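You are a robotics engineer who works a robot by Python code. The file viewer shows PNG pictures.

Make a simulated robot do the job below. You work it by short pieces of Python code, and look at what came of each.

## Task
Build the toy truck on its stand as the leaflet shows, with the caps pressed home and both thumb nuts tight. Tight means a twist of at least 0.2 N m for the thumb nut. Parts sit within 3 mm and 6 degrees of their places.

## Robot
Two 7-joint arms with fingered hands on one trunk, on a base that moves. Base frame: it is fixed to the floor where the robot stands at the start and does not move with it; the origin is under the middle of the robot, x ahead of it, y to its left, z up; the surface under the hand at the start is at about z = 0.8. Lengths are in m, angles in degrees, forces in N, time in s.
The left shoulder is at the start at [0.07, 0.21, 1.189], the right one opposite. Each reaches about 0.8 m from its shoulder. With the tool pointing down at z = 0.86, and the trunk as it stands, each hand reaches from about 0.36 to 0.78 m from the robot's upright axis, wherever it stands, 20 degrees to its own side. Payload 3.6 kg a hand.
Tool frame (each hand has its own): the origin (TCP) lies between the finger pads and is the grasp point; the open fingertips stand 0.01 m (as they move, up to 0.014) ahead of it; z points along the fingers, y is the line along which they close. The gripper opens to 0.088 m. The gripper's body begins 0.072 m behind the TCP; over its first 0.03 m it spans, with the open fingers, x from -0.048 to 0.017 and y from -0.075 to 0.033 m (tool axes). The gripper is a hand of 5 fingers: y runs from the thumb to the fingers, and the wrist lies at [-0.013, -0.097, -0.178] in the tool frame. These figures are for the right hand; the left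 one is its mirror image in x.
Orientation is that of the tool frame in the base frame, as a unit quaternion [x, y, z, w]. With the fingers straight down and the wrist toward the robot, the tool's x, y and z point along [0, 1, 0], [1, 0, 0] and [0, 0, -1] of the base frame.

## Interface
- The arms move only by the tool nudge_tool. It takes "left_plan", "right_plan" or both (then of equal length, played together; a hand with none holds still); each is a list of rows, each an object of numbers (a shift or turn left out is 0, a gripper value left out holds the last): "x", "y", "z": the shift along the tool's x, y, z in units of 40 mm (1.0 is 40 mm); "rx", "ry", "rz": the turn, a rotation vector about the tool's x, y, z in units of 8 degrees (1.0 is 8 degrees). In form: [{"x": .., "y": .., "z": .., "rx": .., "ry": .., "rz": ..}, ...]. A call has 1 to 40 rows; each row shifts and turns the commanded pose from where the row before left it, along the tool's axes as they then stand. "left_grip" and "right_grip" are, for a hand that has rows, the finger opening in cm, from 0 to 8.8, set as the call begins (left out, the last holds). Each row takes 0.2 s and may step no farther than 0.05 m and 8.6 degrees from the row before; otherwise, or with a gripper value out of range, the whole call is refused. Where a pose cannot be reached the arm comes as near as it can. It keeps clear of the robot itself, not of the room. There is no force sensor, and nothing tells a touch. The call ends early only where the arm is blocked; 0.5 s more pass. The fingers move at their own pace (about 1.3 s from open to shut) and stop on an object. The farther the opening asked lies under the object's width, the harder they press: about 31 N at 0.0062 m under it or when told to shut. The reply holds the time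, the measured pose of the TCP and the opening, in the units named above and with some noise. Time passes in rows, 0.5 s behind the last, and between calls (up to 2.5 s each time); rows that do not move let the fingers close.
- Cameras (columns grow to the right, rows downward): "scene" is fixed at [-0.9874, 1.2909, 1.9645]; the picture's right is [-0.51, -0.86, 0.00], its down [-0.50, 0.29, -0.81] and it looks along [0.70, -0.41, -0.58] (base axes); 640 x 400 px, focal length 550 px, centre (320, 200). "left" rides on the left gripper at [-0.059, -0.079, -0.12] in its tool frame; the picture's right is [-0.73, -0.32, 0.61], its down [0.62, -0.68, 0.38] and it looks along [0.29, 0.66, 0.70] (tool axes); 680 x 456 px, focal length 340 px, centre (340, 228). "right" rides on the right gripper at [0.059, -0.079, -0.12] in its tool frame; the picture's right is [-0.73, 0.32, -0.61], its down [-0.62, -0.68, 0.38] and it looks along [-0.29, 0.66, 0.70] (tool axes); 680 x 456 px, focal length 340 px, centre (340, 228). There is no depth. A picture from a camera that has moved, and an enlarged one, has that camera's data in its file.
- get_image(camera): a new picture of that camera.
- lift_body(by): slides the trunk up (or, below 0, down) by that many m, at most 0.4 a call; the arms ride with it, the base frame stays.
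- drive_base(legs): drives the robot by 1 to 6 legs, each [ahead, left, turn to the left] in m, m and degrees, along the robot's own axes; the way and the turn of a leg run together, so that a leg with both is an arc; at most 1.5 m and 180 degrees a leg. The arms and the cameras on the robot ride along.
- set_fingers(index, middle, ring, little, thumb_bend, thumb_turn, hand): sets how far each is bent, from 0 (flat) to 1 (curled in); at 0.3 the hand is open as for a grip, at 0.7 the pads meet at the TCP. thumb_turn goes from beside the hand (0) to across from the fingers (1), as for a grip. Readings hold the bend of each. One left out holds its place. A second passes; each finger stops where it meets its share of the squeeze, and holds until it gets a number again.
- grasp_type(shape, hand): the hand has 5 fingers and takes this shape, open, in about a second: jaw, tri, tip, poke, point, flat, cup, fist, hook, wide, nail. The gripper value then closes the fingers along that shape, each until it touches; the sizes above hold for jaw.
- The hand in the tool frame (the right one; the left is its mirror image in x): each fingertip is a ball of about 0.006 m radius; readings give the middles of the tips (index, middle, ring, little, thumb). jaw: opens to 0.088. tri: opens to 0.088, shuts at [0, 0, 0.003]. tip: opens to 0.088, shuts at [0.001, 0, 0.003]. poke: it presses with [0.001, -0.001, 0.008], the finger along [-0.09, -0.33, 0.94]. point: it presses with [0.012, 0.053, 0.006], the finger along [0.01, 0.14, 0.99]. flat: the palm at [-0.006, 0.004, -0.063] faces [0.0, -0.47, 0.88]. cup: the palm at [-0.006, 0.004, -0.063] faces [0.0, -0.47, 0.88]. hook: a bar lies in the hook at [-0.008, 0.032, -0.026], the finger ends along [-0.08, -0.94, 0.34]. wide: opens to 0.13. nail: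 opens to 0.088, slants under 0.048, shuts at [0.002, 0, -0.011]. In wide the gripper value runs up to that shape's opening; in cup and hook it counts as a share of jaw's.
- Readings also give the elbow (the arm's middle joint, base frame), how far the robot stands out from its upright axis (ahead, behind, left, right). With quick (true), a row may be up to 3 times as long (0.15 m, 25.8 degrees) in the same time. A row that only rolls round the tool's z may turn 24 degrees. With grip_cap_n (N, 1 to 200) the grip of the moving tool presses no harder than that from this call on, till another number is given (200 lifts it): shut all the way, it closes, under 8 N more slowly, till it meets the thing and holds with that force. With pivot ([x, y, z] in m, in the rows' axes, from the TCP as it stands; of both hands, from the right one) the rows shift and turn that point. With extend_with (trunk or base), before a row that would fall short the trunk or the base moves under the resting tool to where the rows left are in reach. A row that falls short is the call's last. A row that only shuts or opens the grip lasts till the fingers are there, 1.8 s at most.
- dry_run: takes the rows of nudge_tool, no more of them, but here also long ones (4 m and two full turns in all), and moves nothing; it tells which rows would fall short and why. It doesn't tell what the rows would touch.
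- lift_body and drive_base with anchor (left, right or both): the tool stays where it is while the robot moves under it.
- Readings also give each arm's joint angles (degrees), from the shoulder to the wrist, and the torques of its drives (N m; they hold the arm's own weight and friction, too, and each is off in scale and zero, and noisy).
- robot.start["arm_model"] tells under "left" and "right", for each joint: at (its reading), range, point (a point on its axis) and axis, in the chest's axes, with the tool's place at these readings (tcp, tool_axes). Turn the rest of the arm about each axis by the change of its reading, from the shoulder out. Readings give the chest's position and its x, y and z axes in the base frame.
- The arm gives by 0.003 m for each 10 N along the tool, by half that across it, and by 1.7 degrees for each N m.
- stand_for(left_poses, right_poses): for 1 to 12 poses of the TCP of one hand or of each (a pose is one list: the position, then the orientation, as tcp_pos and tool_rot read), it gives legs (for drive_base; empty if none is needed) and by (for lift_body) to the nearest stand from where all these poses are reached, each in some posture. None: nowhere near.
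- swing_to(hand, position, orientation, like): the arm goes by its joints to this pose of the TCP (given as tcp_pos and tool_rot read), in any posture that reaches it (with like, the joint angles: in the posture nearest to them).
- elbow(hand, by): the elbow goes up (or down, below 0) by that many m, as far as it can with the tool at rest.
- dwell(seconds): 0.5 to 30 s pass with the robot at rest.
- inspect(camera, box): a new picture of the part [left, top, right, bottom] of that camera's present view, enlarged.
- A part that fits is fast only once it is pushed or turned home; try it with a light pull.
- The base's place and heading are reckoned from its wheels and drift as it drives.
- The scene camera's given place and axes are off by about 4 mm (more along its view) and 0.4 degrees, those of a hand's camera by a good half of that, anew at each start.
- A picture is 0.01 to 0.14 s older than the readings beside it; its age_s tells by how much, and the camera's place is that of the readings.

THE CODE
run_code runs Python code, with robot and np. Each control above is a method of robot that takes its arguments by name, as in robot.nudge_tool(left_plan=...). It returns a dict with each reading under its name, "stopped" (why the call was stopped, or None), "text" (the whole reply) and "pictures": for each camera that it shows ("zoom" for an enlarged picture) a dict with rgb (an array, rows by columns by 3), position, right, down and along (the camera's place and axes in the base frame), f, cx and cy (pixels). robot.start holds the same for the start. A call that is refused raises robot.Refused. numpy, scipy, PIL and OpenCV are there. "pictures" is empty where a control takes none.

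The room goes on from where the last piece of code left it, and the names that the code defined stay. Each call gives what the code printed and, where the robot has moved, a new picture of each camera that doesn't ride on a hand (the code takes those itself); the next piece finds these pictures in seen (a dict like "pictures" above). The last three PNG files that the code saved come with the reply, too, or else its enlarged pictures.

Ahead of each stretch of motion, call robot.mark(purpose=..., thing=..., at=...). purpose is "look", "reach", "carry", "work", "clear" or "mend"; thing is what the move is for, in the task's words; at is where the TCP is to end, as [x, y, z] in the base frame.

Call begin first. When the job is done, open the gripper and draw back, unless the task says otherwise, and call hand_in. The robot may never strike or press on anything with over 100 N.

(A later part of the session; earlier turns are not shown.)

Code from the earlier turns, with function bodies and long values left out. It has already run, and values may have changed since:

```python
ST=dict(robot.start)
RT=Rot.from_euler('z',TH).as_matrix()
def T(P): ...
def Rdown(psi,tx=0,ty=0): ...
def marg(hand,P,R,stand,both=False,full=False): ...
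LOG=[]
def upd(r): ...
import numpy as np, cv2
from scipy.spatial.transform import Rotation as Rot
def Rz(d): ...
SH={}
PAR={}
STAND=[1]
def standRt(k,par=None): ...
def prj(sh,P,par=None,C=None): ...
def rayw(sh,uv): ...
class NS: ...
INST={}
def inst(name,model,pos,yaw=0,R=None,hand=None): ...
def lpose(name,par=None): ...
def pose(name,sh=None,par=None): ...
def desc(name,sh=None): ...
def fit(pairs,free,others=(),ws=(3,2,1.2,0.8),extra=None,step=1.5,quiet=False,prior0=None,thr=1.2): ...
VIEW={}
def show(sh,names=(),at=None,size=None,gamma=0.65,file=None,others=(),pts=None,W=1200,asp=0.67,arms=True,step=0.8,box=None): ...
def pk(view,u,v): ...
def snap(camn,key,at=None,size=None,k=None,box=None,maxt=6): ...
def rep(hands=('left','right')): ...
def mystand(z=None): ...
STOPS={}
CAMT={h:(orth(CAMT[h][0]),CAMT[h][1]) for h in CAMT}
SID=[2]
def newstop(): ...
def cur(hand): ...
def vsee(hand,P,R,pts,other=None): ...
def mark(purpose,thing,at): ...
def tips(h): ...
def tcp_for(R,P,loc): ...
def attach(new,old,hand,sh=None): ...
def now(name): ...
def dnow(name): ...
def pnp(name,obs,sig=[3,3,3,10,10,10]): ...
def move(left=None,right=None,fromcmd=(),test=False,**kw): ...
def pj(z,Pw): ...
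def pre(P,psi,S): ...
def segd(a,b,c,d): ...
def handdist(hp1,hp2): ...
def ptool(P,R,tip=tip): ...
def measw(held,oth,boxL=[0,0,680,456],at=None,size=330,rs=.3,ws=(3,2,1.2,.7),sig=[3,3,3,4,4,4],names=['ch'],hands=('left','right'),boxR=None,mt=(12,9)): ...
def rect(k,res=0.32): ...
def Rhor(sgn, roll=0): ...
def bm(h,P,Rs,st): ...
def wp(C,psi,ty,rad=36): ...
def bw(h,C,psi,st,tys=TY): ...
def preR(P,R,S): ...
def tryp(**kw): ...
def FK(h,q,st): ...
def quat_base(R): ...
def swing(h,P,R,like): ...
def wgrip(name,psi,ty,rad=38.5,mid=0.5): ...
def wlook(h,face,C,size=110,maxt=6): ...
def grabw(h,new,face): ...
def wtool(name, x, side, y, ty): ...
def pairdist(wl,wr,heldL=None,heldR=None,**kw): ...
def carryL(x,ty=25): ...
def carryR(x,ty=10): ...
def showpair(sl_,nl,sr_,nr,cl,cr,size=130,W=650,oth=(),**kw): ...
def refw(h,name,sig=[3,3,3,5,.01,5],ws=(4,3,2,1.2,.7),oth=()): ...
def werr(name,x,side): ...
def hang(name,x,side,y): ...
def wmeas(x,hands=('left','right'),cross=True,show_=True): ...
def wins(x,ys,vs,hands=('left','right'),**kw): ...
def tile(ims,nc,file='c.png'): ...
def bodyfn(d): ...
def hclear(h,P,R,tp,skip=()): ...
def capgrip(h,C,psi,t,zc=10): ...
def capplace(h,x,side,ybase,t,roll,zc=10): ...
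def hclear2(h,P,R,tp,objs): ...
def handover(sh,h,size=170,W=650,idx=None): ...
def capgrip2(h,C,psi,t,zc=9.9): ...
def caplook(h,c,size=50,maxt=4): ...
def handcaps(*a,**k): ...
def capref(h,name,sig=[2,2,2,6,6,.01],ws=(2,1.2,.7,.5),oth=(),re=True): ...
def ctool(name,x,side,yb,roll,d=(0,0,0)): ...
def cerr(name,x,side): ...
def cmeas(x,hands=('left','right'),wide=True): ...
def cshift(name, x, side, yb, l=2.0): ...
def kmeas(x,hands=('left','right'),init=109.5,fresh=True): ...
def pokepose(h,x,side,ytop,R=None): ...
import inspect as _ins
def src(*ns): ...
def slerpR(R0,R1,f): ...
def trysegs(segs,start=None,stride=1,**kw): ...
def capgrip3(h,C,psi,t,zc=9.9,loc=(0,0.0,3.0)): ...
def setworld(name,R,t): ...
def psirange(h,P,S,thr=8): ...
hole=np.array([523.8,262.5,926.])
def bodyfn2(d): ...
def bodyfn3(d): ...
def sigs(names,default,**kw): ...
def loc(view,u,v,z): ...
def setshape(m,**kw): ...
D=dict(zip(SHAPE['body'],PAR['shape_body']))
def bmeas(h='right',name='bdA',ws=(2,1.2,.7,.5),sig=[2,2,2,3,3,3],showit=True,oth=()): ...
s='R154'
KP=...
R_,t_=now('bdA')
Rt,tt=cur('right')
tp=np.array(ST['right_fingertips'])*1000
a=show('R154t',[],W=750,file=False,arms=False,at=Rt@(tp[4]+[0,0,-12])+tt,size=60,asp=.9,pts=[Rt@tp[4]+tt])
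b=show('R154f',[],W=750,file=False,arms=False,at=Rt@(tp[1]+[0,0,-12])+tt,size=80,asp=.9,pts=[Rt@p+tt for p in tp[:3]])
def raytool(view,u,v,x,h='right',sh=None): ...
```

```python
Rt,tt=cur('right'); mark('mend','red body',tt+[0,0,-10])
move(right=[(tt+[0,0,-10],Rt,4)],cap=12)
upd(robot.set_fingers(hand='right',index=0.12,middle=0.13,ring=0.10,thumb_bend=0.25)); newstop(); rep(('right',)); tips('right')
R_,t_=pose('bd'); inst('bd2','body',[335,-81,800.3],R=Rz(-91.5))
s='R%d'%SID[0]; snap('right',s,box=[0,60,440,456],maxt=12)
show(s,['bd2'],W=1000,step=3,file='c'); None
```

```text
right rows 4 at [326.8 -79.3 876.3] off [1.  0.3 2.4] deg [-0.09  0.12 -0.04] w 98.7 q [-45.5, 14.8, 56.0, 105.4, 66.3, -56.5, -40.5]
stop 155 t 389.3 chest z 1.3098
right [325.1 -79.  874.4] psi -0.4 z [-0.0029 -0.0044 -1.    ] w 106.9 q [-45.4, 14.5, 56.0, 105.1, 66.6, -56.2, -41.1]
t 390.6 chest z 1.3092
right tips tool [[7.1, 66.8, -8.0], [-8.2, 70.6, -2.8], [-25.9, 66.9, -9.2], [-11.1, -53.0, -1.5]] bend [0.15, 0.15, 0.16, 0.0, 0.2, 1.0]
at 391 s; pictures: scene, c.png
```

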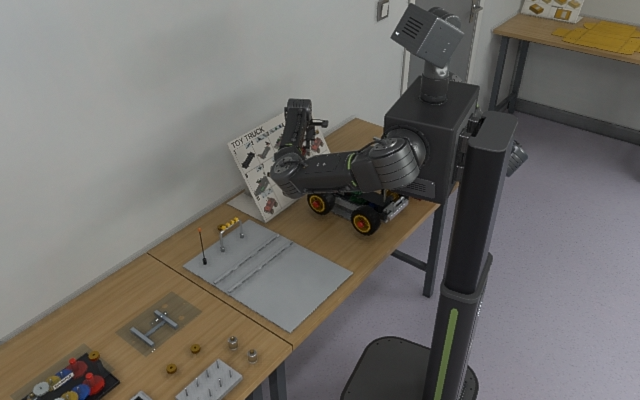

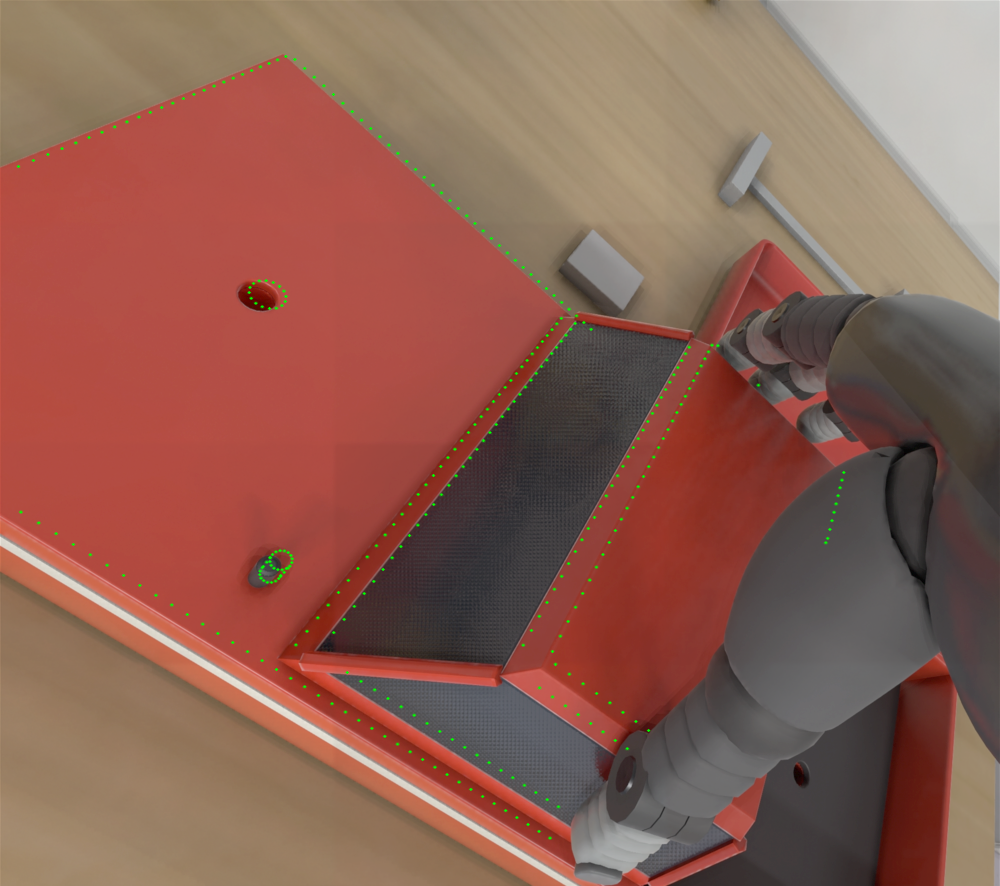

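```python
from scipy.optimize import least_squares
KP=np.array([(-105,0,D['h']),(D['ax'],D['ay'],D['az']-3),(-150,62,D['h']),(D['wx1'],-D['wy1'],D['wz1']),(105,0,D['zb']),(D['wx0'],-D['wy0']+2,D['wz0']),(D['wx0'],D['wy0']-2,D['wz0']),(D['wx1'],D['wy1']-1,D['wz1'])],float)
def track(name,sh,ref,refname,KP=KP,hw=26,sw=110):
    R,t=pose(refname,ref); a=prj(ref,KP@R.T+t); R,t=pose(name,sh); b=prj(sh,KP@R.T+t); A=SH[ref]['img']; B=SH[sh]['img']; sc=SH[sh]['f']/SH[ref]['f']; O=[]
    for i in range(len(KP)):
        M=np.array([[1/sc,0,a[i,0]-.5-hw/sc],[0,1/sc,a[i,1]-.5-hw/sc]]); Tm=cv2.warpAffine(A,M,(2*hw+1,2*hw+1),flags=cv2.INTER_LINEAR|cv2.WARP_INVERSE_MAP,borderMode=cv2.BORDER_REPLICATE)
        x0,y0=int(max(0,b[i,0]-sw)),int(max(0,b[i,1]-sw)); Wn=B[y0:int(b[i,1]+sw),x0:int(b[i,0]+sw)]
        if min(Wn.shape[:2])<2*hw+3: continue
        r=cv2.matchTemplate(Wn,Tm,cv2.TM_CCOEFF_NORMED); _,mx,_,l=cv2.minMaxLoc(r)
        if mx>.6: O.append((i,x0+l[0]+hw+.5,y0+l[1]+hw+.5,mx))
    O=np.array(O); idx=O[:,0].astype(int); k='pose_'+name; p0=PAR[k].copy()
    def f(p):
        PAR[k]=p; R,t=pose(name,sh); return np.r_[(prj(sh,KP[idx]@R.T+t)-O[:,1:3]).ravel()/2,(p-p0)/30]
    r=least_squares(f,p0,loss='soft_l1'); r=least_squares(f,r.x,loss='cauchy'); PAR[k]=r.x; print('track',len(O),'res px',np.hypot(*(f(r.x)[:-6].reshape(-1,2)*2).T).round(1))
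track('bd2',s,'R152','bd'); print(desc('bd2'))
fit([('bd2',s)],{'pose_bd2':[3,3,3,3,3,3]},ws=(1.5,1.0,.7,.5),others=['bd2']); print(desc('bd2')); R_,t_=pose('bd2'); print(((tips('right')-t_)@R_).round(1))
show(s,['bd2'],W=800,step=3,file='c'); None
```

```text
track 8 res px [1.2 0.4 1.3 1.2 0.9 1.4 1.2 0.4]
bd2: [332.77 -80.1  800.44]  rx -0.13 ry 0.11 yaw -91.69
  bd2/R156 n=608/634 med=0.04 in0.3=98%
bd2: [332.76 -80.15 800.57]  rx -0.03 ry 0.04 yaw -91.64
right tips tool [[7.1, 66.8, -8.0], [-8.2, 70.6, -2.8], [-25.9, 66.9, -9.2], [-11.1, -53.0, -1.5]] bend [0.15, 0.15, 0.16, 0.0, 0.2, 1.0]
[[ -9.6  58.9  81.6]
 [  5.7  63.   76.5]
 [ 23.4  59.7  83. ]
 [ 35.6  57.9 104.6]
 [ 11.3 -60.5  75.5]]
at 391 s; pictures: c.png
```

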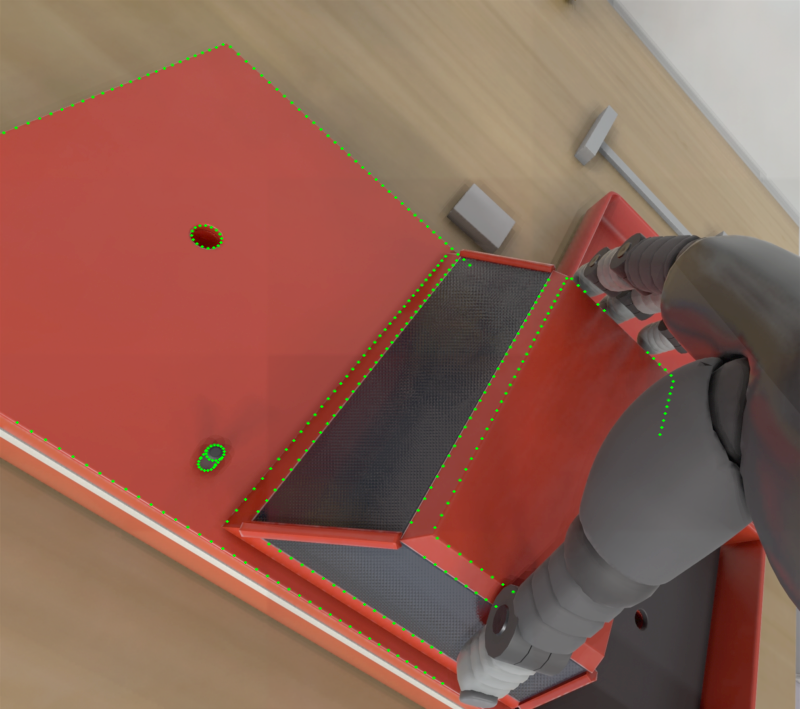

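```python
def cropview(sh,P,size,key):
    im=show(sh,[],W=500,file=False,arms=False,at=P,size=size,asp=1.0,pts=[P]); VIEW[key]=VIEW[sh]; return im
def toolpose(sid,h='right'):
    return STOPS[sid] if False else None
L152=[l for l in LOG if l.get('t')==384.9][-1]; L156=LOG[-1]
def tp_of(l): return np.array(l['right_fingertips'])*1000
def Rt_of(l):
    R=RT.T@Rot.from_quat(l['right_tool_rot']).as_matrix(); t=T(l['right_tcp_pos'])*1000; Rs,ts=standRt(STAND[0]); return Rs@R,Rs@t+ts
print([k for k in L152 if 'right' in k]); print(Rt_of(L156)[1],cur('right')[1])
ims=[]
for sh,l in (('R152',L152),('R156',L156)):
    Rt,tt=Rt_of(l); tp=tp_of(l)
    ims+=[cropview(sh,Rt@(tp[4]+[0,8,-10])+tt,60,sh+'T'),cropview(sh,Rt@(tp[1]+[0,0,-8])+tt,70,sh+'F')]
tile(ims,2)
```

```text
['right_tcp_pos', 'right_tool_rot', 'right_grip_width', 'right_shape', 'right_bend', 'right_fingertips', 'right_joint angles', 'right_joint torques', 'right_elbow', "right joints allow a turn about the tool's z of"]
[324.9041 -78.8119 874.3   ] [325.0731 -79.0269 874.3653]
at 391 s; pictures: c.png
```

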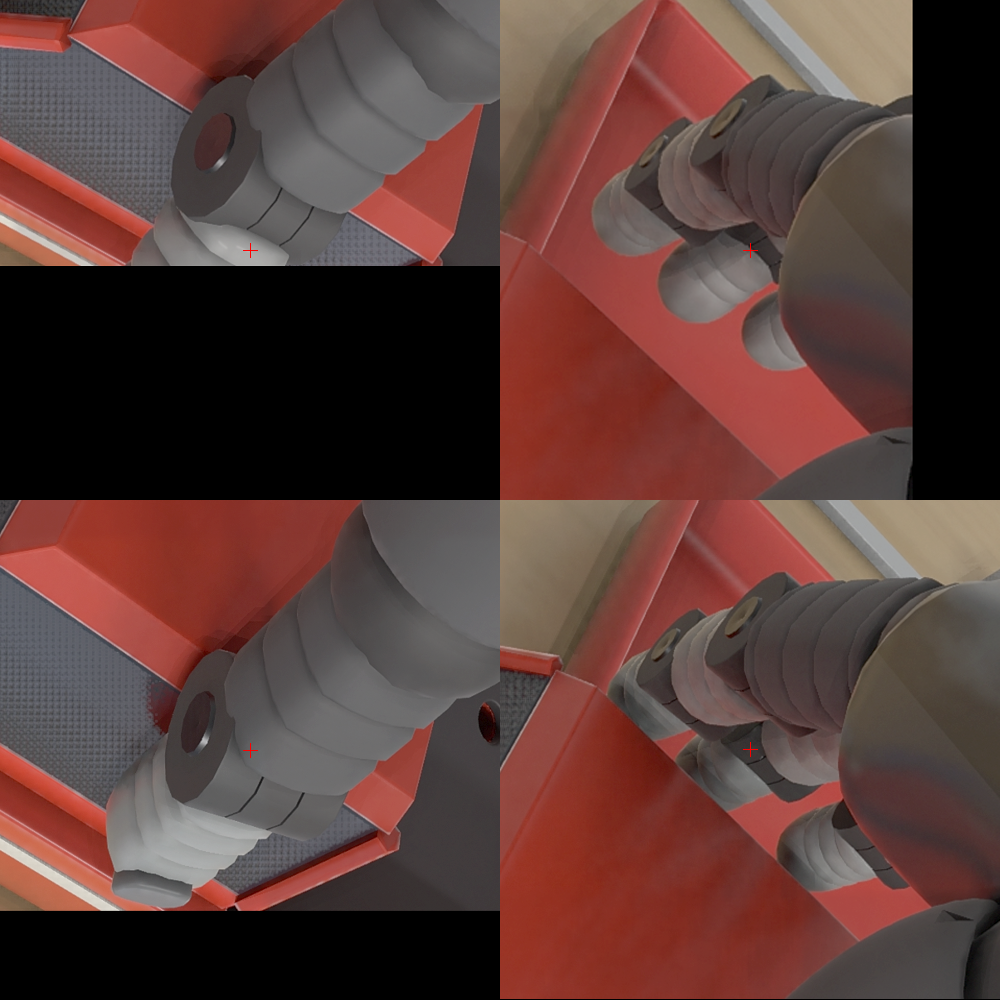

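```python
LG={t:[l for l in LOG if l.get('t')==t][-1] for t in (359.8,384.9,386.3,388.1,390.6,358.3)}
ims=[]
for sh,t in (('R143',359.8),('R142',358.3),('R153',386.3)):
    l=LG[t]; Rt,tt=Rt_of(l); tp=tp_of(l); ims.append(cropview(sh,Rt@(tp[4]+[0,0,-10])+tt,60,sh+'T'))
tile(ims,3)
```

```text
at 391 s; pictures: c.png
```

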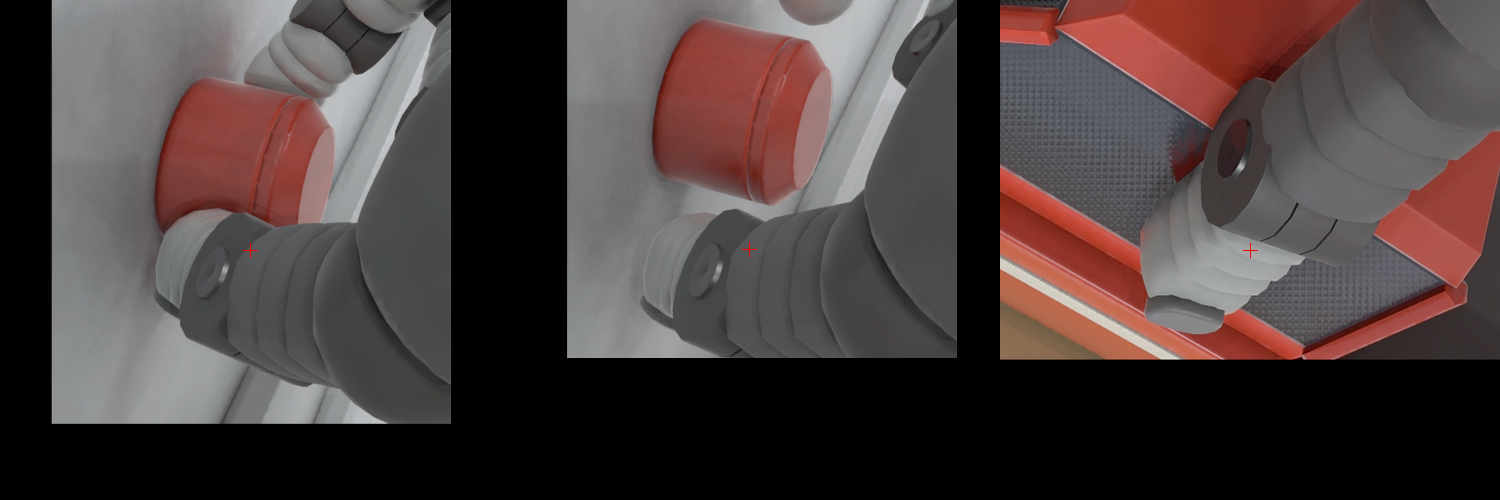

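```python
obsT=[('R143T',210,273,359.8),('R142T',706-500,269,358.3),('R153T',1233-1000,148,386.3),('R152T',214,141,384.9),('R156T',198,720-500,390.6),('R154t',340,186,388.1)]
def ringpos(o,dx):
    l=LG[o[3]]; tp=tp_of(l); return raytool(o[0],o[1],o[2],tp[4][0]+dx,sh=Rt_of(l)),tp[4]
for dx in (5,7,8,9,10,11):
    out=[]
    for o in obsT:
        p,t=ringpos(o,dx); d=t[1:]-p[1:]; out.append('L%.1f a%+.0f'%(np.hypot(*d),np.degrees(np.arctan2(-d[0],d[1]))))
    print(dx,out)
print([tp_of(LG[o[3]])[4].tolist() for o in obsT])
```

```text
5 ['L14.6 a-28', 'L12.8 a-26', 'L11.5 a+46', 'L16.9 a+77', 'L10.8 a+55', 'L12.1 a+42']
7 ['L19.1 a-28', 'L17.2 a-26', 'L13.4 a+32', 'L17.2 a+64', 'L12.4 a+39', 'L14.5 a+29']
8 ['L21.5 a-28', 'L19.4 a-26', 'L14.8 a+27', 'L17.6 a+58', 'L13.5 a+33', 'L15.8 a+23']
9 ['L23.8 a-28', 'L21.6 a-25', 'L16.1 a+22', 'L18.4 a+52', 'L14.7 a+28', 'L17.3 a+19']
10 ['L26.1 a-28', 'L23.8 a-26', 'L17.6 a+18', 'L19.2 a+47', 'L16.0 a+23', 'L18.9 a+16']
11 ['L28.4 a-28', 'L26.0 a-25', 'L19.0 a+15', 'L20.2 a+42', 'L17.4 a+19', 'L20.5 a+12']
[[0.8, -14.5, 2.6], [-0.1, -23.3, 2.7], [-9.4, -51.2, 0.5], [0.2, -70.7, -13.0], [-11.1, -53.0, -1.5], [-6.7, -50.3, 1.4]]
at 391 s; pictures: none, as the robot has not moved
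```

```python
for view,t,dip,pip in (('R152F',384.9,(150,160),(224,118)),('R156F',390.6,(162,646-500),(240,617-500))):
    l=LG[t]; tp=tp_of(l); print(view,'tip',tp[0])
    for dx in (4,5,6,7):
        a=raytool(view,*dip,tp[0][0]+dx,sh=Rt_of(l)); b=raytool(view,*pip,tp[0][0]+dx+.5,sh=Rt_of(l)); d=tp[0][1:]-a[1:]; e=a[1:]-b[1:]
        print(dx,a,b,'L%.1f a%+.0f'%(np.hypot(*d),np.degrees(np.arctan2(d[0],d[1]))),'L%.1f a%+.0f'%(np.hypot(*e),np.degrees(np.arctan2(e[0],e[1]))))
```

```text
R152F tip [  4.4  69.7 -12.3]
4 [  8.4  74.1 -16.1] [  8.9  68.9 -31.7] L5.8 a-49 L16.4 a+18
5 [  9.4  71.1 -18.1] [  9.9  66.  -33.4] L6.0 a-14 L16.1 a+18
6 [ 10.4  68.1 -20.1] [ 10.9  63.1 -35.1] L8.0 a+12 L15.8 a+18
7 [ 11.4  65.2 -22.1] [ 11.9  60.2 -36.7] L10.8 a+25 L15.4 a+19
R156F tip [ 7.1 66.8 -8. ]
4 [ 11.1  71.6 -12.4] [ 11.6  61.3 -30.7] L6.5 a-47 L21.0 a+29
5 [ 12.1  68.6 -14.6] [ 12.6  58.4 -32.5] L6.8 a-15 L20.6 a+30
6 [ 13.1  65.5 -16.8] [ 13.6  55.5 -34.4] L8.9 a+8 L20.2 a+30
7 [ 14.1  62.4 -19. ] [ 14.6  52.6 -36.2] L11.8 a+22 L19.8 a+30
at 391 s; pictures: none, as the robot has not moved
```

```python
upd(robot.grasp_type(shape='wide',hand='right')); newstop(); tips('right'); tp=np.array(ST['right_fingertips'])*1000; print(tp.round(1).tolist())
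Rb_,tb_=pose('bd2'); yawb=Rot.from_matrix(Rb_).as_euler('xyz',degrees=True)[2]
RgB=Rdown(yawb+90,-6.5,0); print('z axis',RgB[:,2].round(3))
fm=np.array([-9.3,70.5,-12.3]); PgB=tcp_for(RgB,Rb_@np.array([1.5,59.5,73.3])+tb_,fm)
print(PgB.round(1),(PgB-cur('right')[1]).round(1)); print(((tp@RgB.T+PgB-tb_)@Rb_).round(1).tolist(), ((np.array([-9,-43,2.3])@RgB.T+PgB-tb_)@Rb_).round(1))
```

```text
right tips tool [[4.9, 70.0, -12.9], [-8.5, 69.6, -11.0], [-22.9, 70.7, -14.2], [0.3, -71.0, -11.2]] bend [0.13, 0.16, 0.12, 0.0, 0.0, 1.0]
[[4.9, 70.0, -12.9], [-8.5, 69.6, -11.0], [-22.9, 70.7, -14.2], [-38.5, 66.3, -34.1], [0.3, -71.0, -11.2]]
z axis [ 0.113 -0.003 -0.994]
[323.9 -72.1 853.6] [ -1.3   6.9 -20.7]
[[-12.7, 58.9, 73.8], [0.7, 58.8, 71.9], [15.1, 59.5, 75.2], [30.7, 52.8, 94.5], [-8.1, -81.0, 56.1]] [  1.2 -51.6  45.9]
at 392 s; pictures: scene
```

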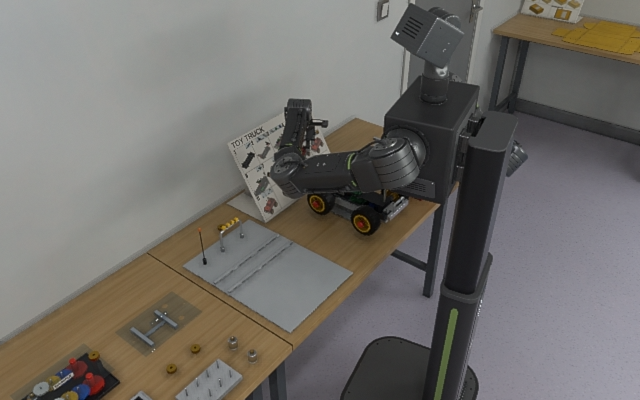

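```python
Rt,tt=cur('right'); pts=[tt+[0,0,20],tt+[-60,0,0],tt+[70,0,0],tt+[0,0,80],hole]
for psi in (-60,-70,-75,-80,-85): print(psi,vsee('left',(562,340,1050),Rdown(psi),pts),'%.0f'%marg('left',np.array([562,340,1050])/1000,Rdown(psi),mystand()),'%.0f'%marg('left',np.array([562,340,1050])/1000,Rdown(psi),mystand(1.4)))
```

```text
-60 [(701, -151, 554, 'X'), (800, -184, 583, 'X'), (605, -72, 550, 'X'), (711, -242, 527, 'X'), (498, 226, 275, 'ok')] 26 24
-70 [(588, -104, 569, 'X'), (658, -133, 598, 'X'), (522, -37, 564, 'X'), (581, -172, 542, 'X'), (478, 223, 281, 'ok')] 26 23
-75 [(543, -82, 576, 'X'), (603, -109, 605, 'X'), (488, -20, 571, 'X'), (532, -142, 550, 'X'), (468, 223, 283, 'ok')] 25 22
-80 [(503, -61, 583, 'X'), (556, -87, 612, 'X'), (457, -4, 577, 'X'), (489, -115, 557, 'X'), (458, 224, 286, 'ok')] 24 21
-85 [(469, -41, 590, 'X'), (515, -66, 619, 'X'), (430, 12, 583, 'ok'), (451, -89, 564, 'X'), (449, 225, 288, 'ok')] 23 20
at 392 s; pictures: none, as the robot has not moved
```

```python
Cw=np.array([485,385,1170.])
for psi,tx,ty in ((-75,-15,0),(-85,-12,0),(-85,-18,0),(-75,-15,-10),(-80,-15,-10),(-70,-20,-10),(-90,-10,-10)):
    R=Rdown(psi,tx,ty); P=Cw-R@CAMT['left'][1]
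    print(psi,tx,ty,P.round(),vsee('left',P,R,pts),'%.0f'%marg('left',P/1000,R,mystand()),'%.0f'%marg('left',P/1000,R,mystand(1.4)))
```

```text
-75 -15 0 [ 570.  296. 1074.] [(619, 11, 562, 'ok'), (686, -14, 592, 'X'), (560, 67, 557, 'ok'), (604, -37, 536, 'X'), (547, 324, 275, 'ok')] 25 22
-85 -12 0 [ 553.  288. 1069.] [(524, 40, 562, 'ok'), (574, 17, 592, 'ok'), (483, 90, 557, 'ok'), (506, 0, 536, 'ok'), (506, 327, 275, 'ok')] 21 19
-85 -18 0 [ 554.  278. 1080.] [(552, 72, 562, 'ok'), (603, 49, 592, 'ok'), (509, 120, 557, 'ok'), (532, 34, 536, 'ok'), (535, 365, 275, 'ok')] 22 19
-75 -15 -10 [ 549.  288. 1066.] [(569, 81, 562, 'ok'), (623, 69, 592, 'ok'), (517, 121, 557, 'ok'), (560, 37, 536, 'ok'), (485, 359, 275, 'ok')] 23 20
-80 -15 -10 [ 541.  283. 1066.] [(532, 95, 562, 'ok'), (580, 82, 592, 'ok'), (486, 134, 557, 'ok'), (520, 54, 536, 'ok'), (472, 368, 275, 'ok')] 22 18
-70 -20 -10 [ 560.  286. 1076.] [(632, 94, 562, 'ok'), (697, 82, 592, 'X'), (570, 136, 557, 'ok'), (623, 48, 536, 'ok'), (523, 385, 275, 'ok')] 25 22
-90 -10 -10 [ 522.  285. 1057.] [(451, 95, 562, 'ok'), (491, 82, 592, 'ok'), (416, 134, 557, 'ok'), (437, 58, 536, 'ok'), (429, 356, 275, 'ok')] 18 14
at 392 s; pictures: none, as the robot has not moved
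```

```python
PvL,RvL=np.array([550,312,1066.]),Rdown(-80,-15,-10)
mark('look','red body',PvL); move(left=[(PvL,RvL)])
s='L%d'%SID[0]; Rt,tt=cur('right'); tp=np.array(ST['right_fingertips'])*1000
snap('left',s,at=tt+[5,0,25],size=150,maxt=4)
show(s,['bd2'],W=1400,step=6,file='c',arms=False,pts=list(tp@Rt.T+tt)); None
```

```text
left rows 6 at [ 550.1  311.3 1066.1] off [ 0.1 -0.7  0.1] deg [-0.16 -0.15  0.13] w 33.6 q [60.7, -1.7, -64.6, 69.0, 89.6, -61.3, -35.7]
stop 158 t 393.2 chest z 1.3107
at 393 s; pictures: scene, c.png
```

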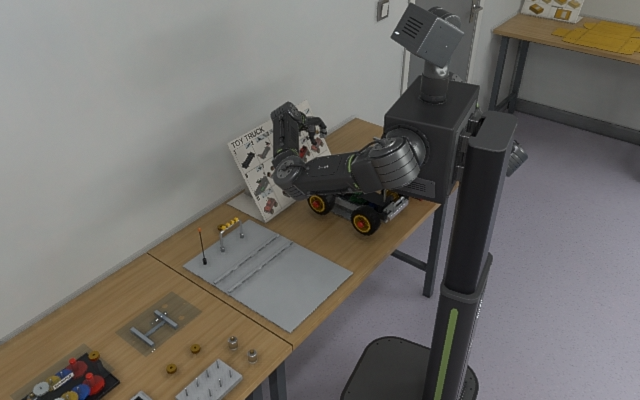

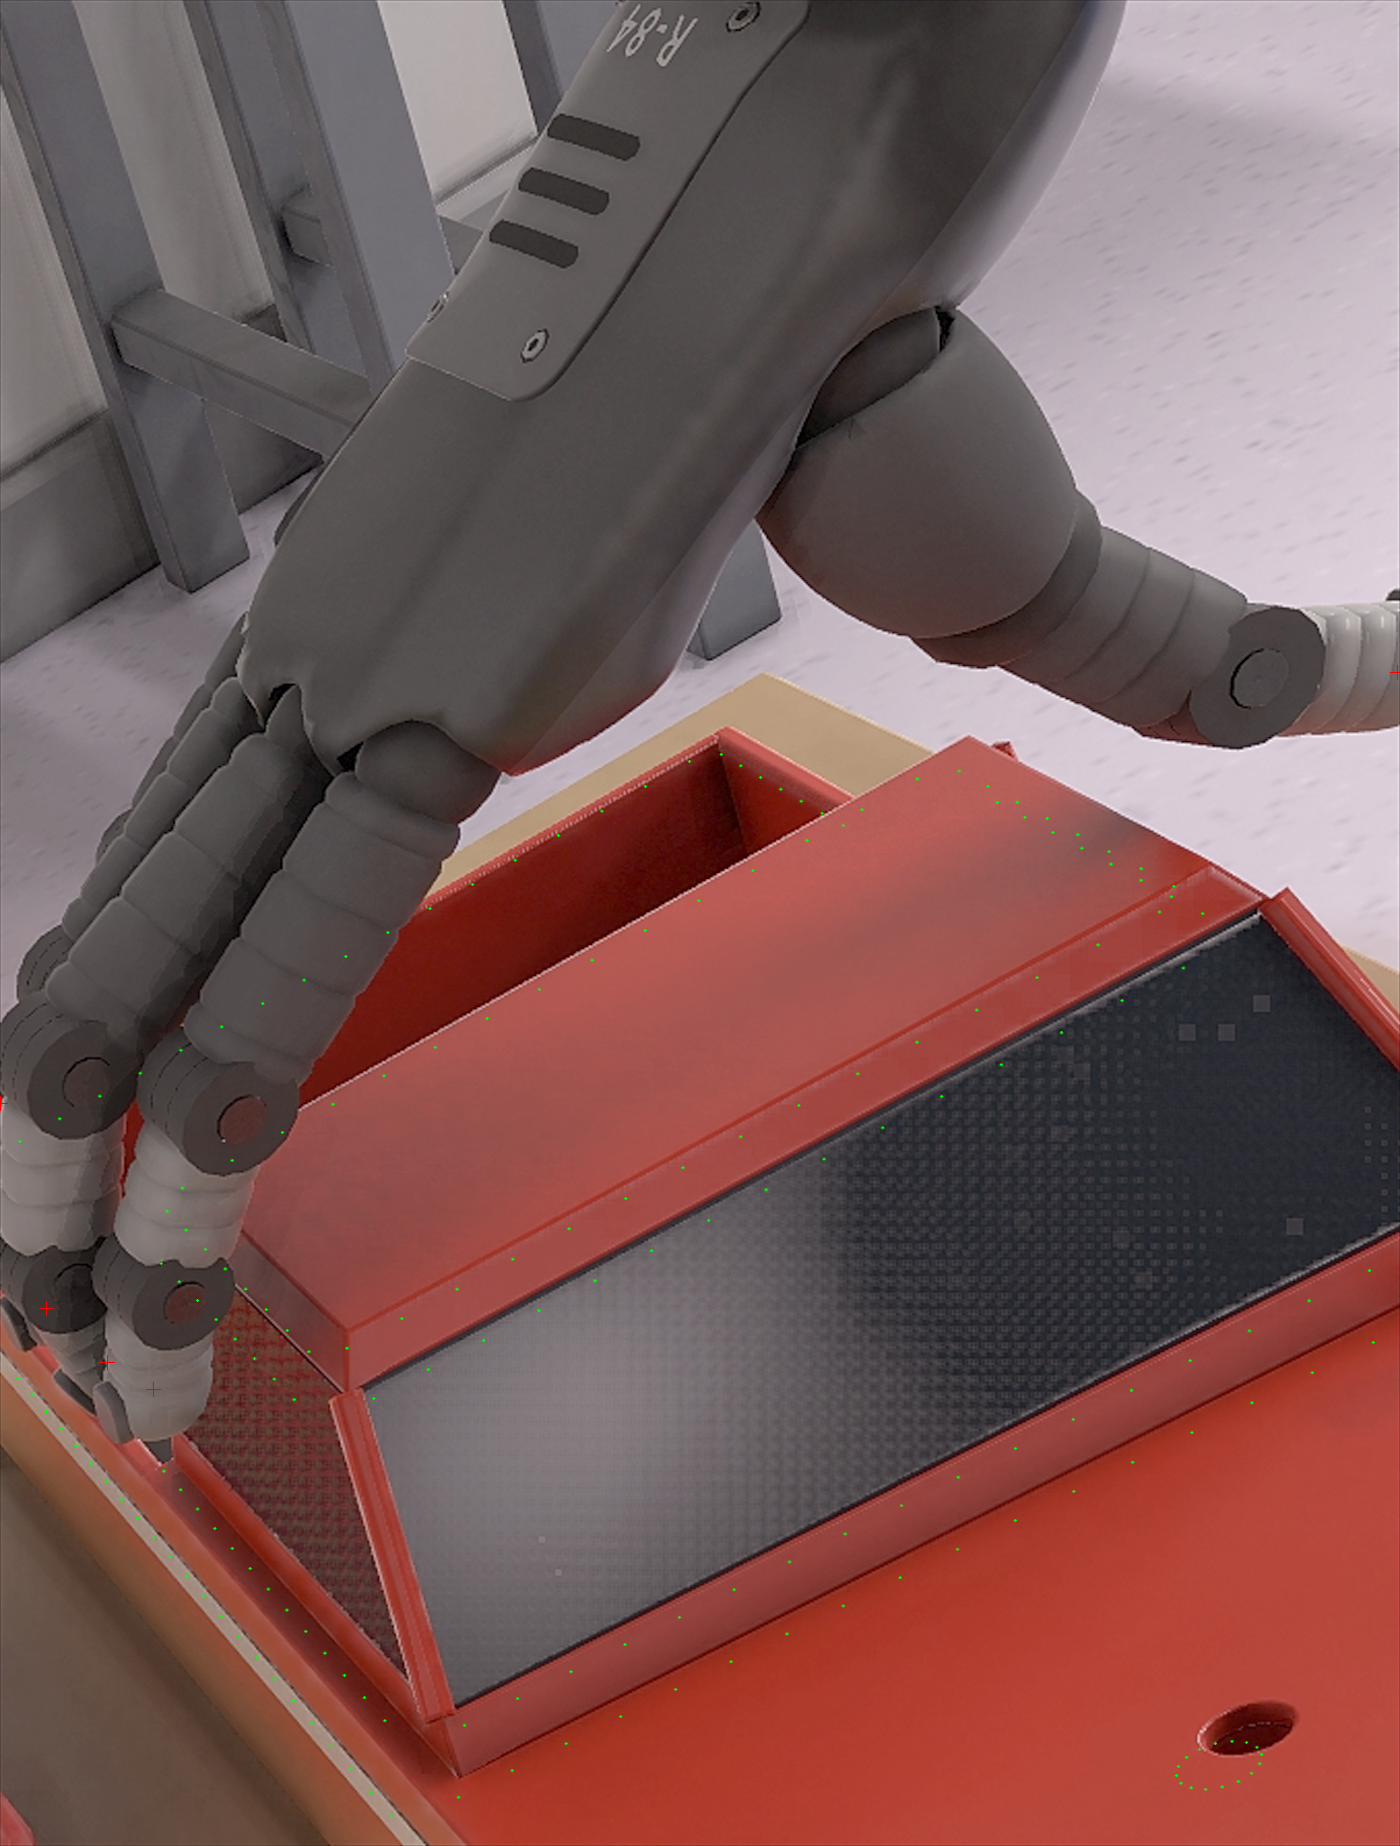

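```python
def profile(key,x=7,res=.16,yr=(92,-88),zr=(-100,45),h='right'):
    Rt,tt=cur(h); ys=np.arange(yr[0],yr[1],-res); zs=np.arange(zr[0],zr[1],res); Y,Z_=np.meshgrid(ys,zs); P=np.stack([np.full_like(Y,x),Y,Z_],-1).reshape(-1,3)@Rt.T+tt
    uv=prj(key,P).reshape(Y.shape+(2,)).astype(np.float32)-.5; im=cv2.remap(SH[key]['img'],uv[...,0],uv[...,1],cv2.INTER_CUBIC); im=(255*(im/255.)**.7).astype(np.uint8).copy()
    px=lambda y,z:(int((yr[0]-y)/res),int((z-zr[0])/res))
    for y in range(-80,91,10):
        for z in range(-100,41,10): cv2.circle(im,px(y,z),2 if (y and z) else 3,(0,255,255),-1)
    for y in range(-80,91,20): cv2.putText(im,str(y),(px(y,0)[0]-12,14),0,.5,(0,0,255),2)
    for z in range(-80,41,20): cv2.putText(im,str(z),(2,px(0,z)[1]+5),0,.5,(0,0,255),2)
    return im,px
def bodyprofile(im,px,name,xl,h='right'):
    Rt,tt=cur(h); R_,t_=now(name) if INST[name]['hand'] else pose(name); Q=np.array([[xl,y,z] for y,z in ((-62,45),(-58.2,45),(-57.4,51),(-50,80.7),(-47.2,86.4),(47.2,86.4),(50,80.7),(57.4,51),(58.2,45),(62,45))]); Q=(Q@R_.T+t_-tt)@Rt
    cv2.polylines(im,[np.array([px(q[1],q[2]) for q in Q])],False,(0,255,0),1)
    for p in np.array(ST[h+'_fingertips'])[[0,4]]*1000: cv2.circle(im,px(p[1],p[2]),int(6/.16),(255,255,0),1)
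k='err_%d_left'%SID[0]; s='L%d'%SID[0]
snap('left',s,at=tt+[0,0,25],size=200,maxt=6)
fit([('bd2',s)],{k:[.3,.3,.3,1,1,1]},ws=(4,3,2,1.2,.7),others=['bd2']); print(PAR[k].round(2))
im,px=profile(s); bodyprofile(im,px,'bd2',0); tile([im],1)
```

```text
bd2/L158 n=614/776 med=0.13 in0.3=74%
[-0.07 -0.1  -0.12  1.56  3.61 -0.16]
at 393 s; pictures: c.png
```

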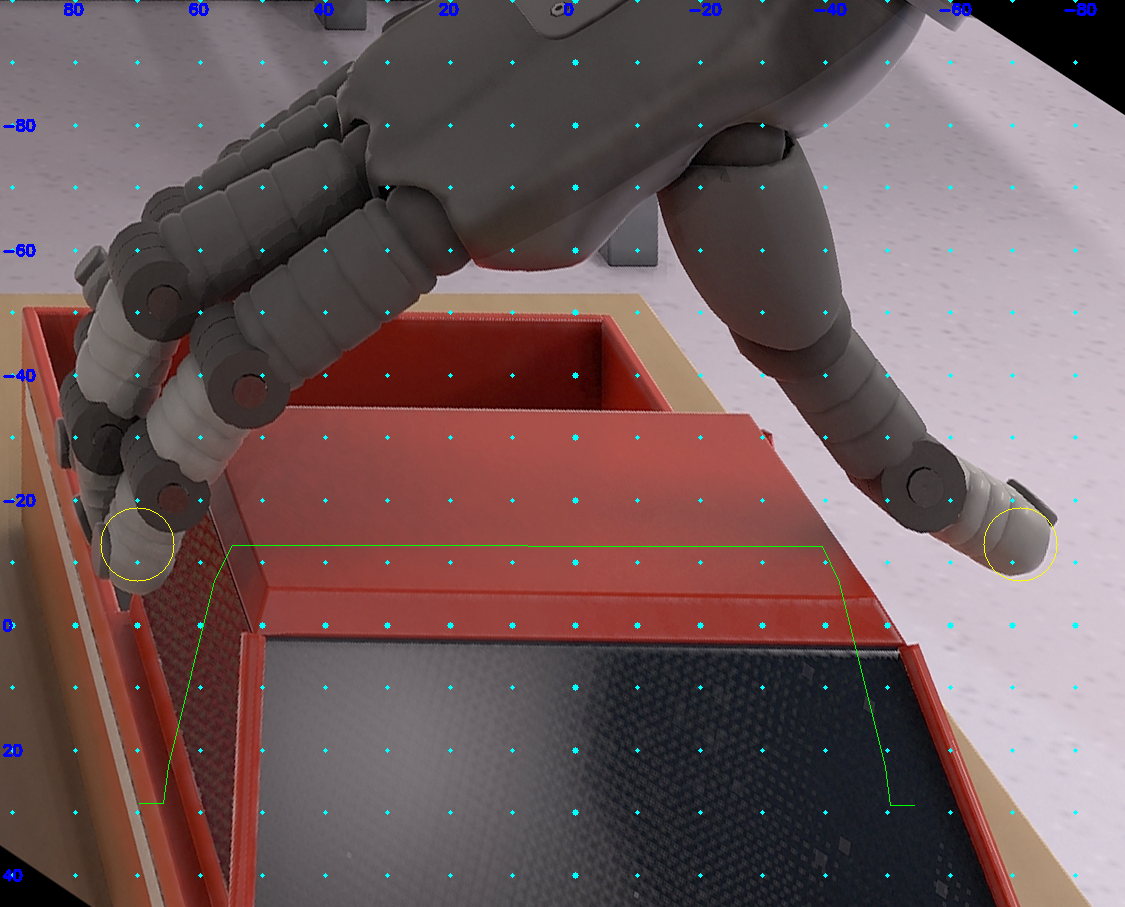

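```python
RgB=Rdown(yawb+90,7.5,0); fm=tp[:3].mean(0); PgB=tcp_for(RgB,Rb_@np.array([1.5,58.9,74.3])+tb_,fm)
print(PgB.round(1),(PgB-cur('right')[1]).round(1)); print(((tp@RgB.T+PgB-tb_)@Rb_).round(1).tolist(), ((np.array([-9,-44,2.3])@RgB.T+PgB-tb_)@Rb_).round(1))
print(tryp(right=[(PgB,RgB,6)],wmax=3))
```

```text
[319.6 -72.4 871.4] [-5.6  6.7 -2.9]
[[-12.4, 57.7, 74.5], [1.3, 58.6, 72.9], [15.5, 60.4, 75.6], [31.0, 56.8, 96.0], [-7.6, -82.4, 92.9]] [  1.5 -57.3  74.2]
OK n=4 e
at 393 s; pictures: scene
```

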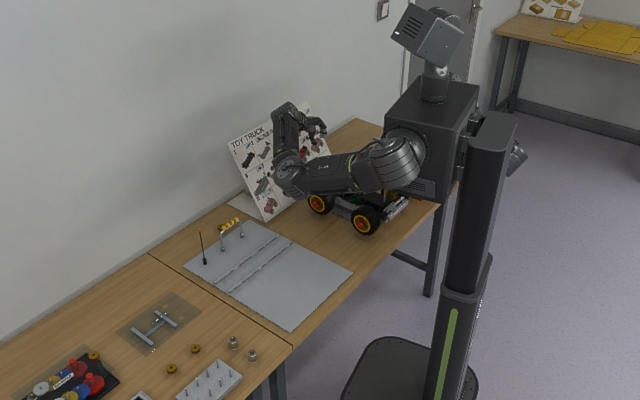

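```python
mg=[[int(marg('right',np.array(P)/1000,Rdown(psi,7.5,0),mystand(z))) for P,psi in (((320,-72,872),-2),((320,-72,960),-2),((400,60,1020),45),((411,249,1030),90),((411,249,960),90))] for z in (1.31,1.40)]; print(mg)
assert min(mg[1])>10
mark('mend','red body',PgB)
move(right=[(PgB+[1.5,0,0],RgB,6),(PgB,RgB,2)],wmax=3,cap=22)
upd(robot.set_fingers(hand='right',thumb_bend=0.7)); newstop(); rep(('right',))
attach('bdA','bd2','right','R156'); s='R%d'%SID[0]; snap('right',s,box=[0,40,440,456],maxt=12); track('bdA',s,'R152','bd')
fit([('bdA',s)],{'pose_bdA':[3,3,3,3,3,3]},ws=(1.5,1.0,.7,.5),others=['bdA']); print(dnow('bdA')); R_,t_=now('bdA'); print(((tips('right')-t_)@R_).round(1).tolist())
def prof(name='bdA',x=0):
    k='err_%d_left'%SID[0]; sl='L%d'%SID[0]; snap('left',sl,at=cur('right')[1]+[5,0,25],size=200,maxt=6); PAR[k][:]=PAR['err_158_left']
    fit([(name,sl)],{k:[.3,.3,.3,1,1,1]},ws=(3,2,1.2,.7),others=[name]); im,px=profile(sl,x=x); bodyprofile(im,px,name,0); return im
tile([prof()],1)
```

```text
[[19, 22, 15, 7, 13], [27, 19, 24, 16, 26]]
right rows 5 at [318.8 -72.3 871.5] off [-0.8  0.   0.2] deg [-0.4  -0.12 -0.15] w 129.5 q [-45.7, 16.6, 53.7, 107.2, 58.9, -60.8, -31.7]
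stop 159 t 394.5 chest z 1.3106
right [319.3 -72.5 872.6] psi -2.0 z [-0.1346  0.0033 -0.9909] w 98.6 q [-45.7, 17.0, 53.8, 107.2, 58.9, -61.4, -31.2]
t 395.8 chest z 1.3096
track 8 res px [2.5 2.9 0.8 0.6 0.4 0.2 0.9 0.7]
  bdA/R160 n=617/635 med=0.03 in0.3=99%
bdA: [340.42 -80.97 799.88] rx -0.04 ry 0.13 yaw -90.94
right tips tool [[4.8, 74.0, -15.3], [-8.4, 74.4, -15.5], [-22.7, 73.8, -15.7], [-9.5, -37.3, 2.8]] bend [0.08, 0.12, 0.09, 0.0, 0.32, 1.0]
[[-11.8, 54.1, 77.9], [1.4, 54.3, 78.1], [15.7, 53.5, 78.4], [31.3, 48.2, 97.7], [0.5, -58.8, 75.0]]
  bdA/L160 n=711/727 med=0.10 in0.3=77%
at 396 s; pictures: scene, c.png
```

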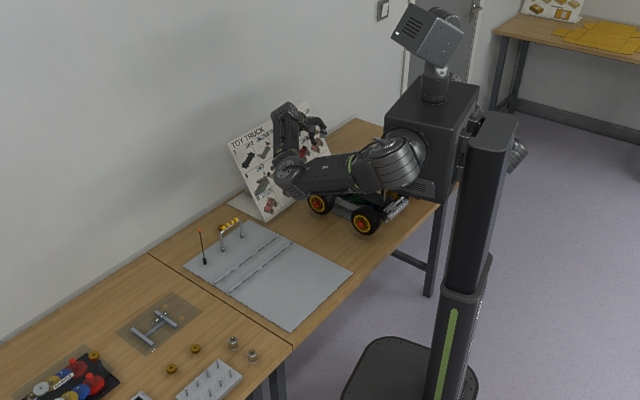

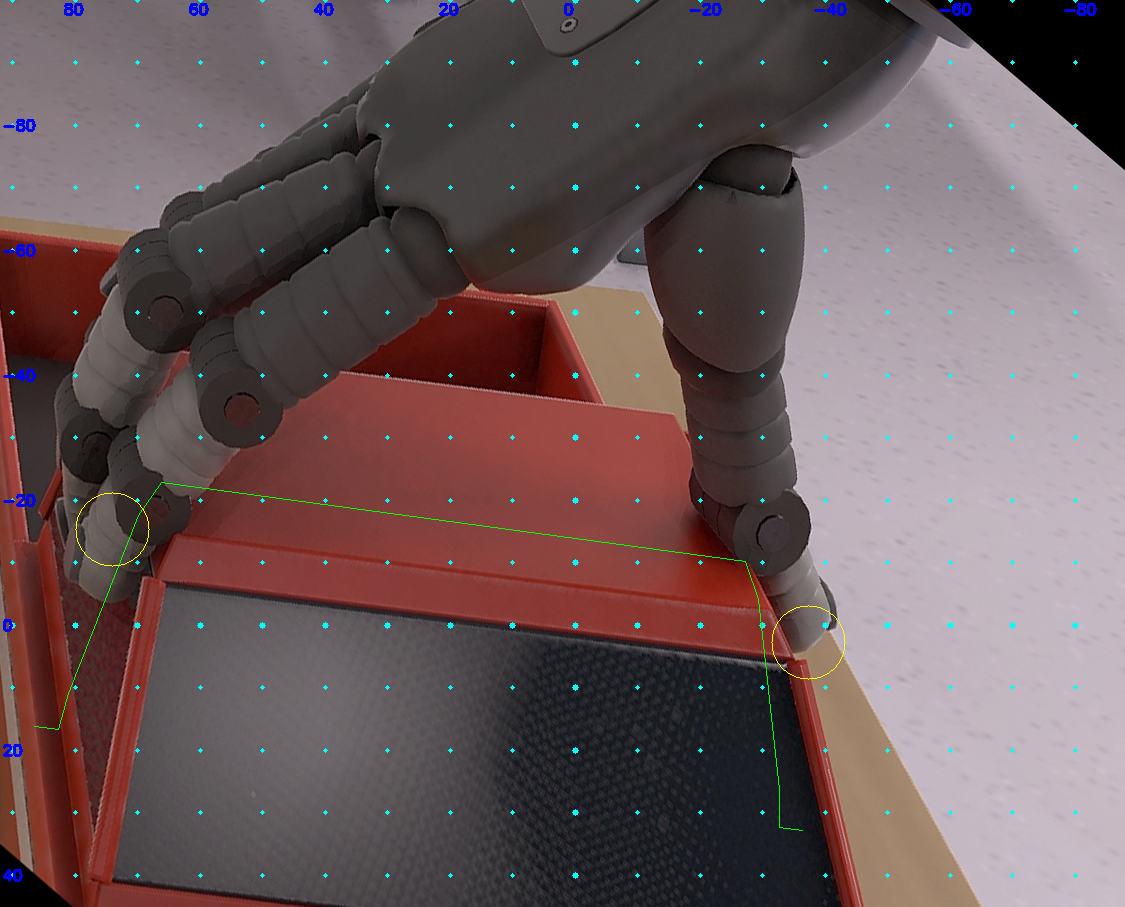

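```python
def bmeas(name='bdA',showit=True,oth=(),ref=None):
    s='R%d'%SID[0]; snap('right',s,box=[0,40,440,456],maxt=12); R0,t0=lpose(name); R0=R0.copy(); t0=t0.copy(); track(name,s,'R152','bd')
    fit([(name,s)],{'pose_'+name:[3,3,3,3,3,3]},ws=(1.5,1.0,.7,.5),others=[name]+list(oth)); R1,t1=lpose(name); c=np.array([0,0,75.])
    print('in hand: pinch point moved',(R1@c+t1-R0@c-t0).round(2),'turn',np.degrees(Rot.from_matrix(R1@R0.T).as_rotvec()).round(2),'t',ST['t']); print(dnow(name))
    R_,t_=now(name); Rt,tt=cur('right'); print('tips',((np.array(ST['right_fingertips'])*1000@Rt.T+tt-t_)@R_).round(1)[[0,1,2,4]].tolist(),ST['right_bend'])
    print('corners z',[round(float((R_@np.array(c)+t_)[2]),1) for c in ([-150,62,0],[-150,-62,0],[150,62,0],[150,-62,0])])
    if showit: tile([show(s,[name],W=900,step=3,file=False)],1)
    return s
Rt,tt=cur('right'); mark('carry','red body',[411,249,960]); print(ST['right_joint torques'])
move(right=[(tt+[0,0,12],Rt,4)],hold=1)
bmeas(showit=False); print(ST['right_joint torques']); tile([prof()],1)
```

```text
[-3.87, 5.96, 3.31, 0.98, 0.11, 0.44, -0.17]
right rows 6 at [318.  -73.  883.5] off [-1.3 -0.5 -1.1] deg [ 0.01 -0.19  0.02] w 94.5 q [-46.6, 17.1, 54.9, 108.8, 59.7, -62.2, -30.5]
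stop 161 t 397.4 chest z 1.3115
track 8 res px [2.8 6.5 1.3 0.8 1.4 0.8 0.9 1.1]
  bdA/R161 n=649/670 med=0.03 in0.3=99%
in hand: pinch point moved [-0.06  0.87  4.7 ] turn [-4.64 -0.06  0.04] t 397.4
bdA: [345.72 -81.81 806.33] rx 4.79 ry -0.01 yaw -90.94
tips [[-11.9, 54.3, 78.4], [2.0, 55.2, 75.8], [15.6, 53.7, 78.8], [1.1, -54.0, 84.3]] [0.09, 0.12, 0.09, 0.0, 0.0, 1.0]
corners z [811.5, 801.1, 811.5, 801.2]
[-4.85, 6.48, 5.06, 3.0, 0.36, 0.52, -0.12]
  bdA/L161 n=670/690 med=0.10 in0.3=83%
at 397 s; pictures: scene, c.png
```

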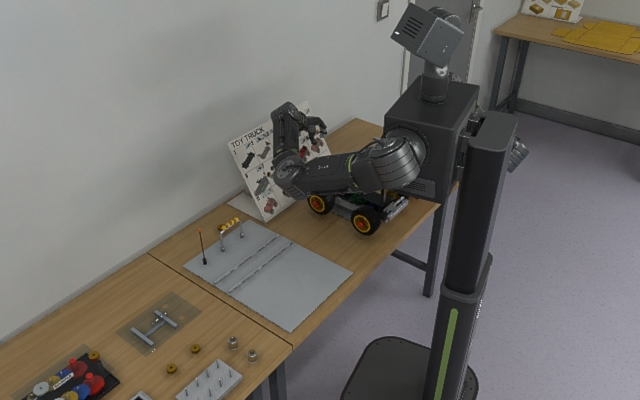

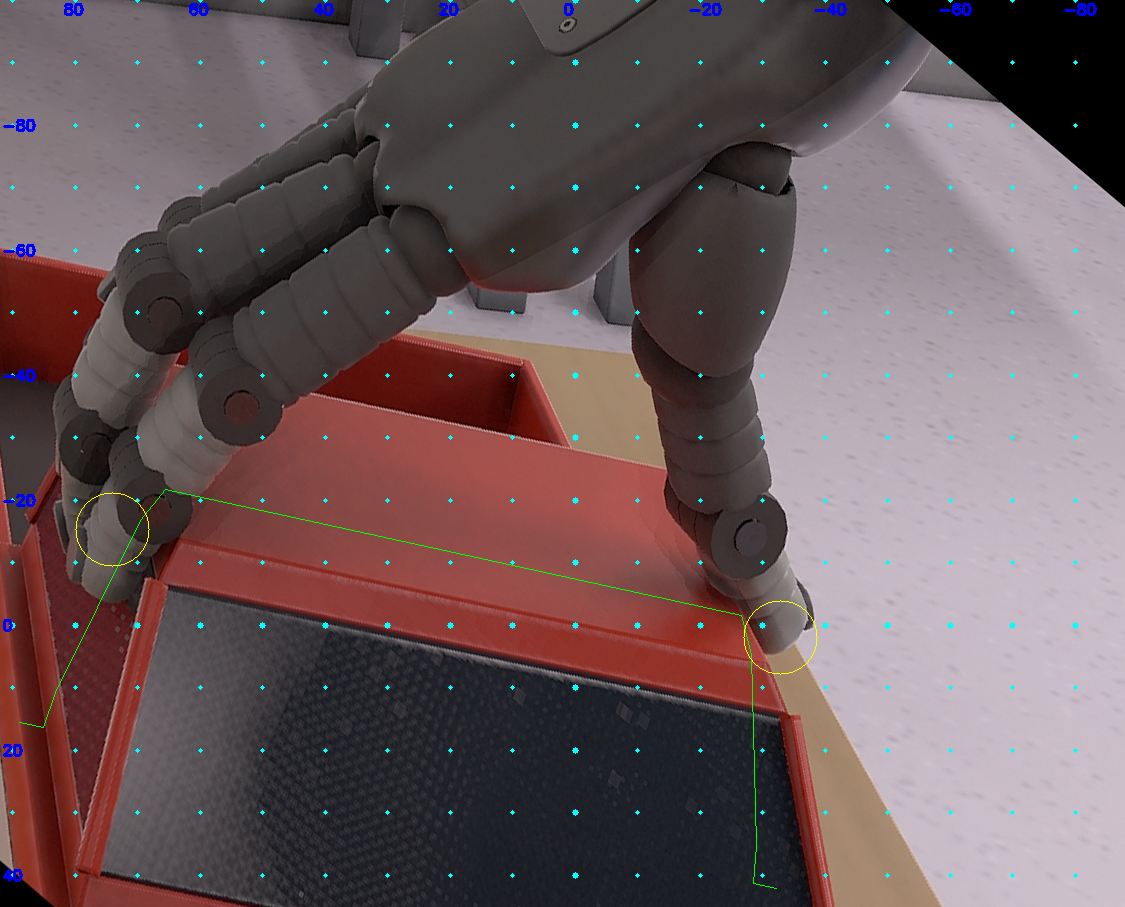

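```python
Rt,tt=cur('right'); mark('mend','red body',tt+[0,0,-12])
move(right=[(tt+[0,0,-11],Rt,4)],cap=9)
upd(robot.set_fingers(hand='right',thumb_bend=0.32,thumb_turn=1.0)); newstop(); rep(('right',))
bmeas(showit=False); tips('right'); tile([prof()],1)
```

```text
right rows 5 at [322.1 -72.  878.7] off [4.1 0.9 6.2] deg [-0.45  0.29  0.01] w 96.2 q [-45.9, 17.5, 54.0, 107.7, 58.7, -61.8, -30.4]
stop 162 t 398.9 chest z 1.3108
right [320.  -72.8 873.1] psi -1.8 z [-0.1269  0.003  -0.9919] w 101.7 q [-45.8, 16.9, 53.8, 107.1, 59.4, -60.9, -31.6]
t 400.3 chest z 1.3122
track 8 res px [2.  1.2 1.1 1.5 0.2 0.6 0.7 0.6]
  bdA/R163 n=595/621 med=0.03 in0.3=99%
in hand: pinch point moved [ 2.02 -6.3  -4.27] turn [5.06 0.33 1.89] t 400.3
bdA: [335.81 -79.13 800.79] rx -0.01 ry 0.08 yaw -92.69
tips [[-11.9, 55.6, 75.9], [2.2, 56.0, 75.1], [16.4, 56.2, 77.6], [-2.2, -59.8, 76.3]] [0.12, 0.15, 0.13, 0.0, 0.13, 1.0]
corners z [801.0, 801.0, 800.6, 800.6]
right tips tool [[5.0, 70.8, -12.7], [-9.1, 71.0, -11.9], [-23.3, 70.7, -14.3], [-2.8, -43.9, 1.6]] bend [0.12, 0.15, 0.13, 0.0, 0.13, 1.0]
  bdA/L163 n=716/736 med=0.09 in0.3=81%
at 400 s; pictures: scene, c.png
```

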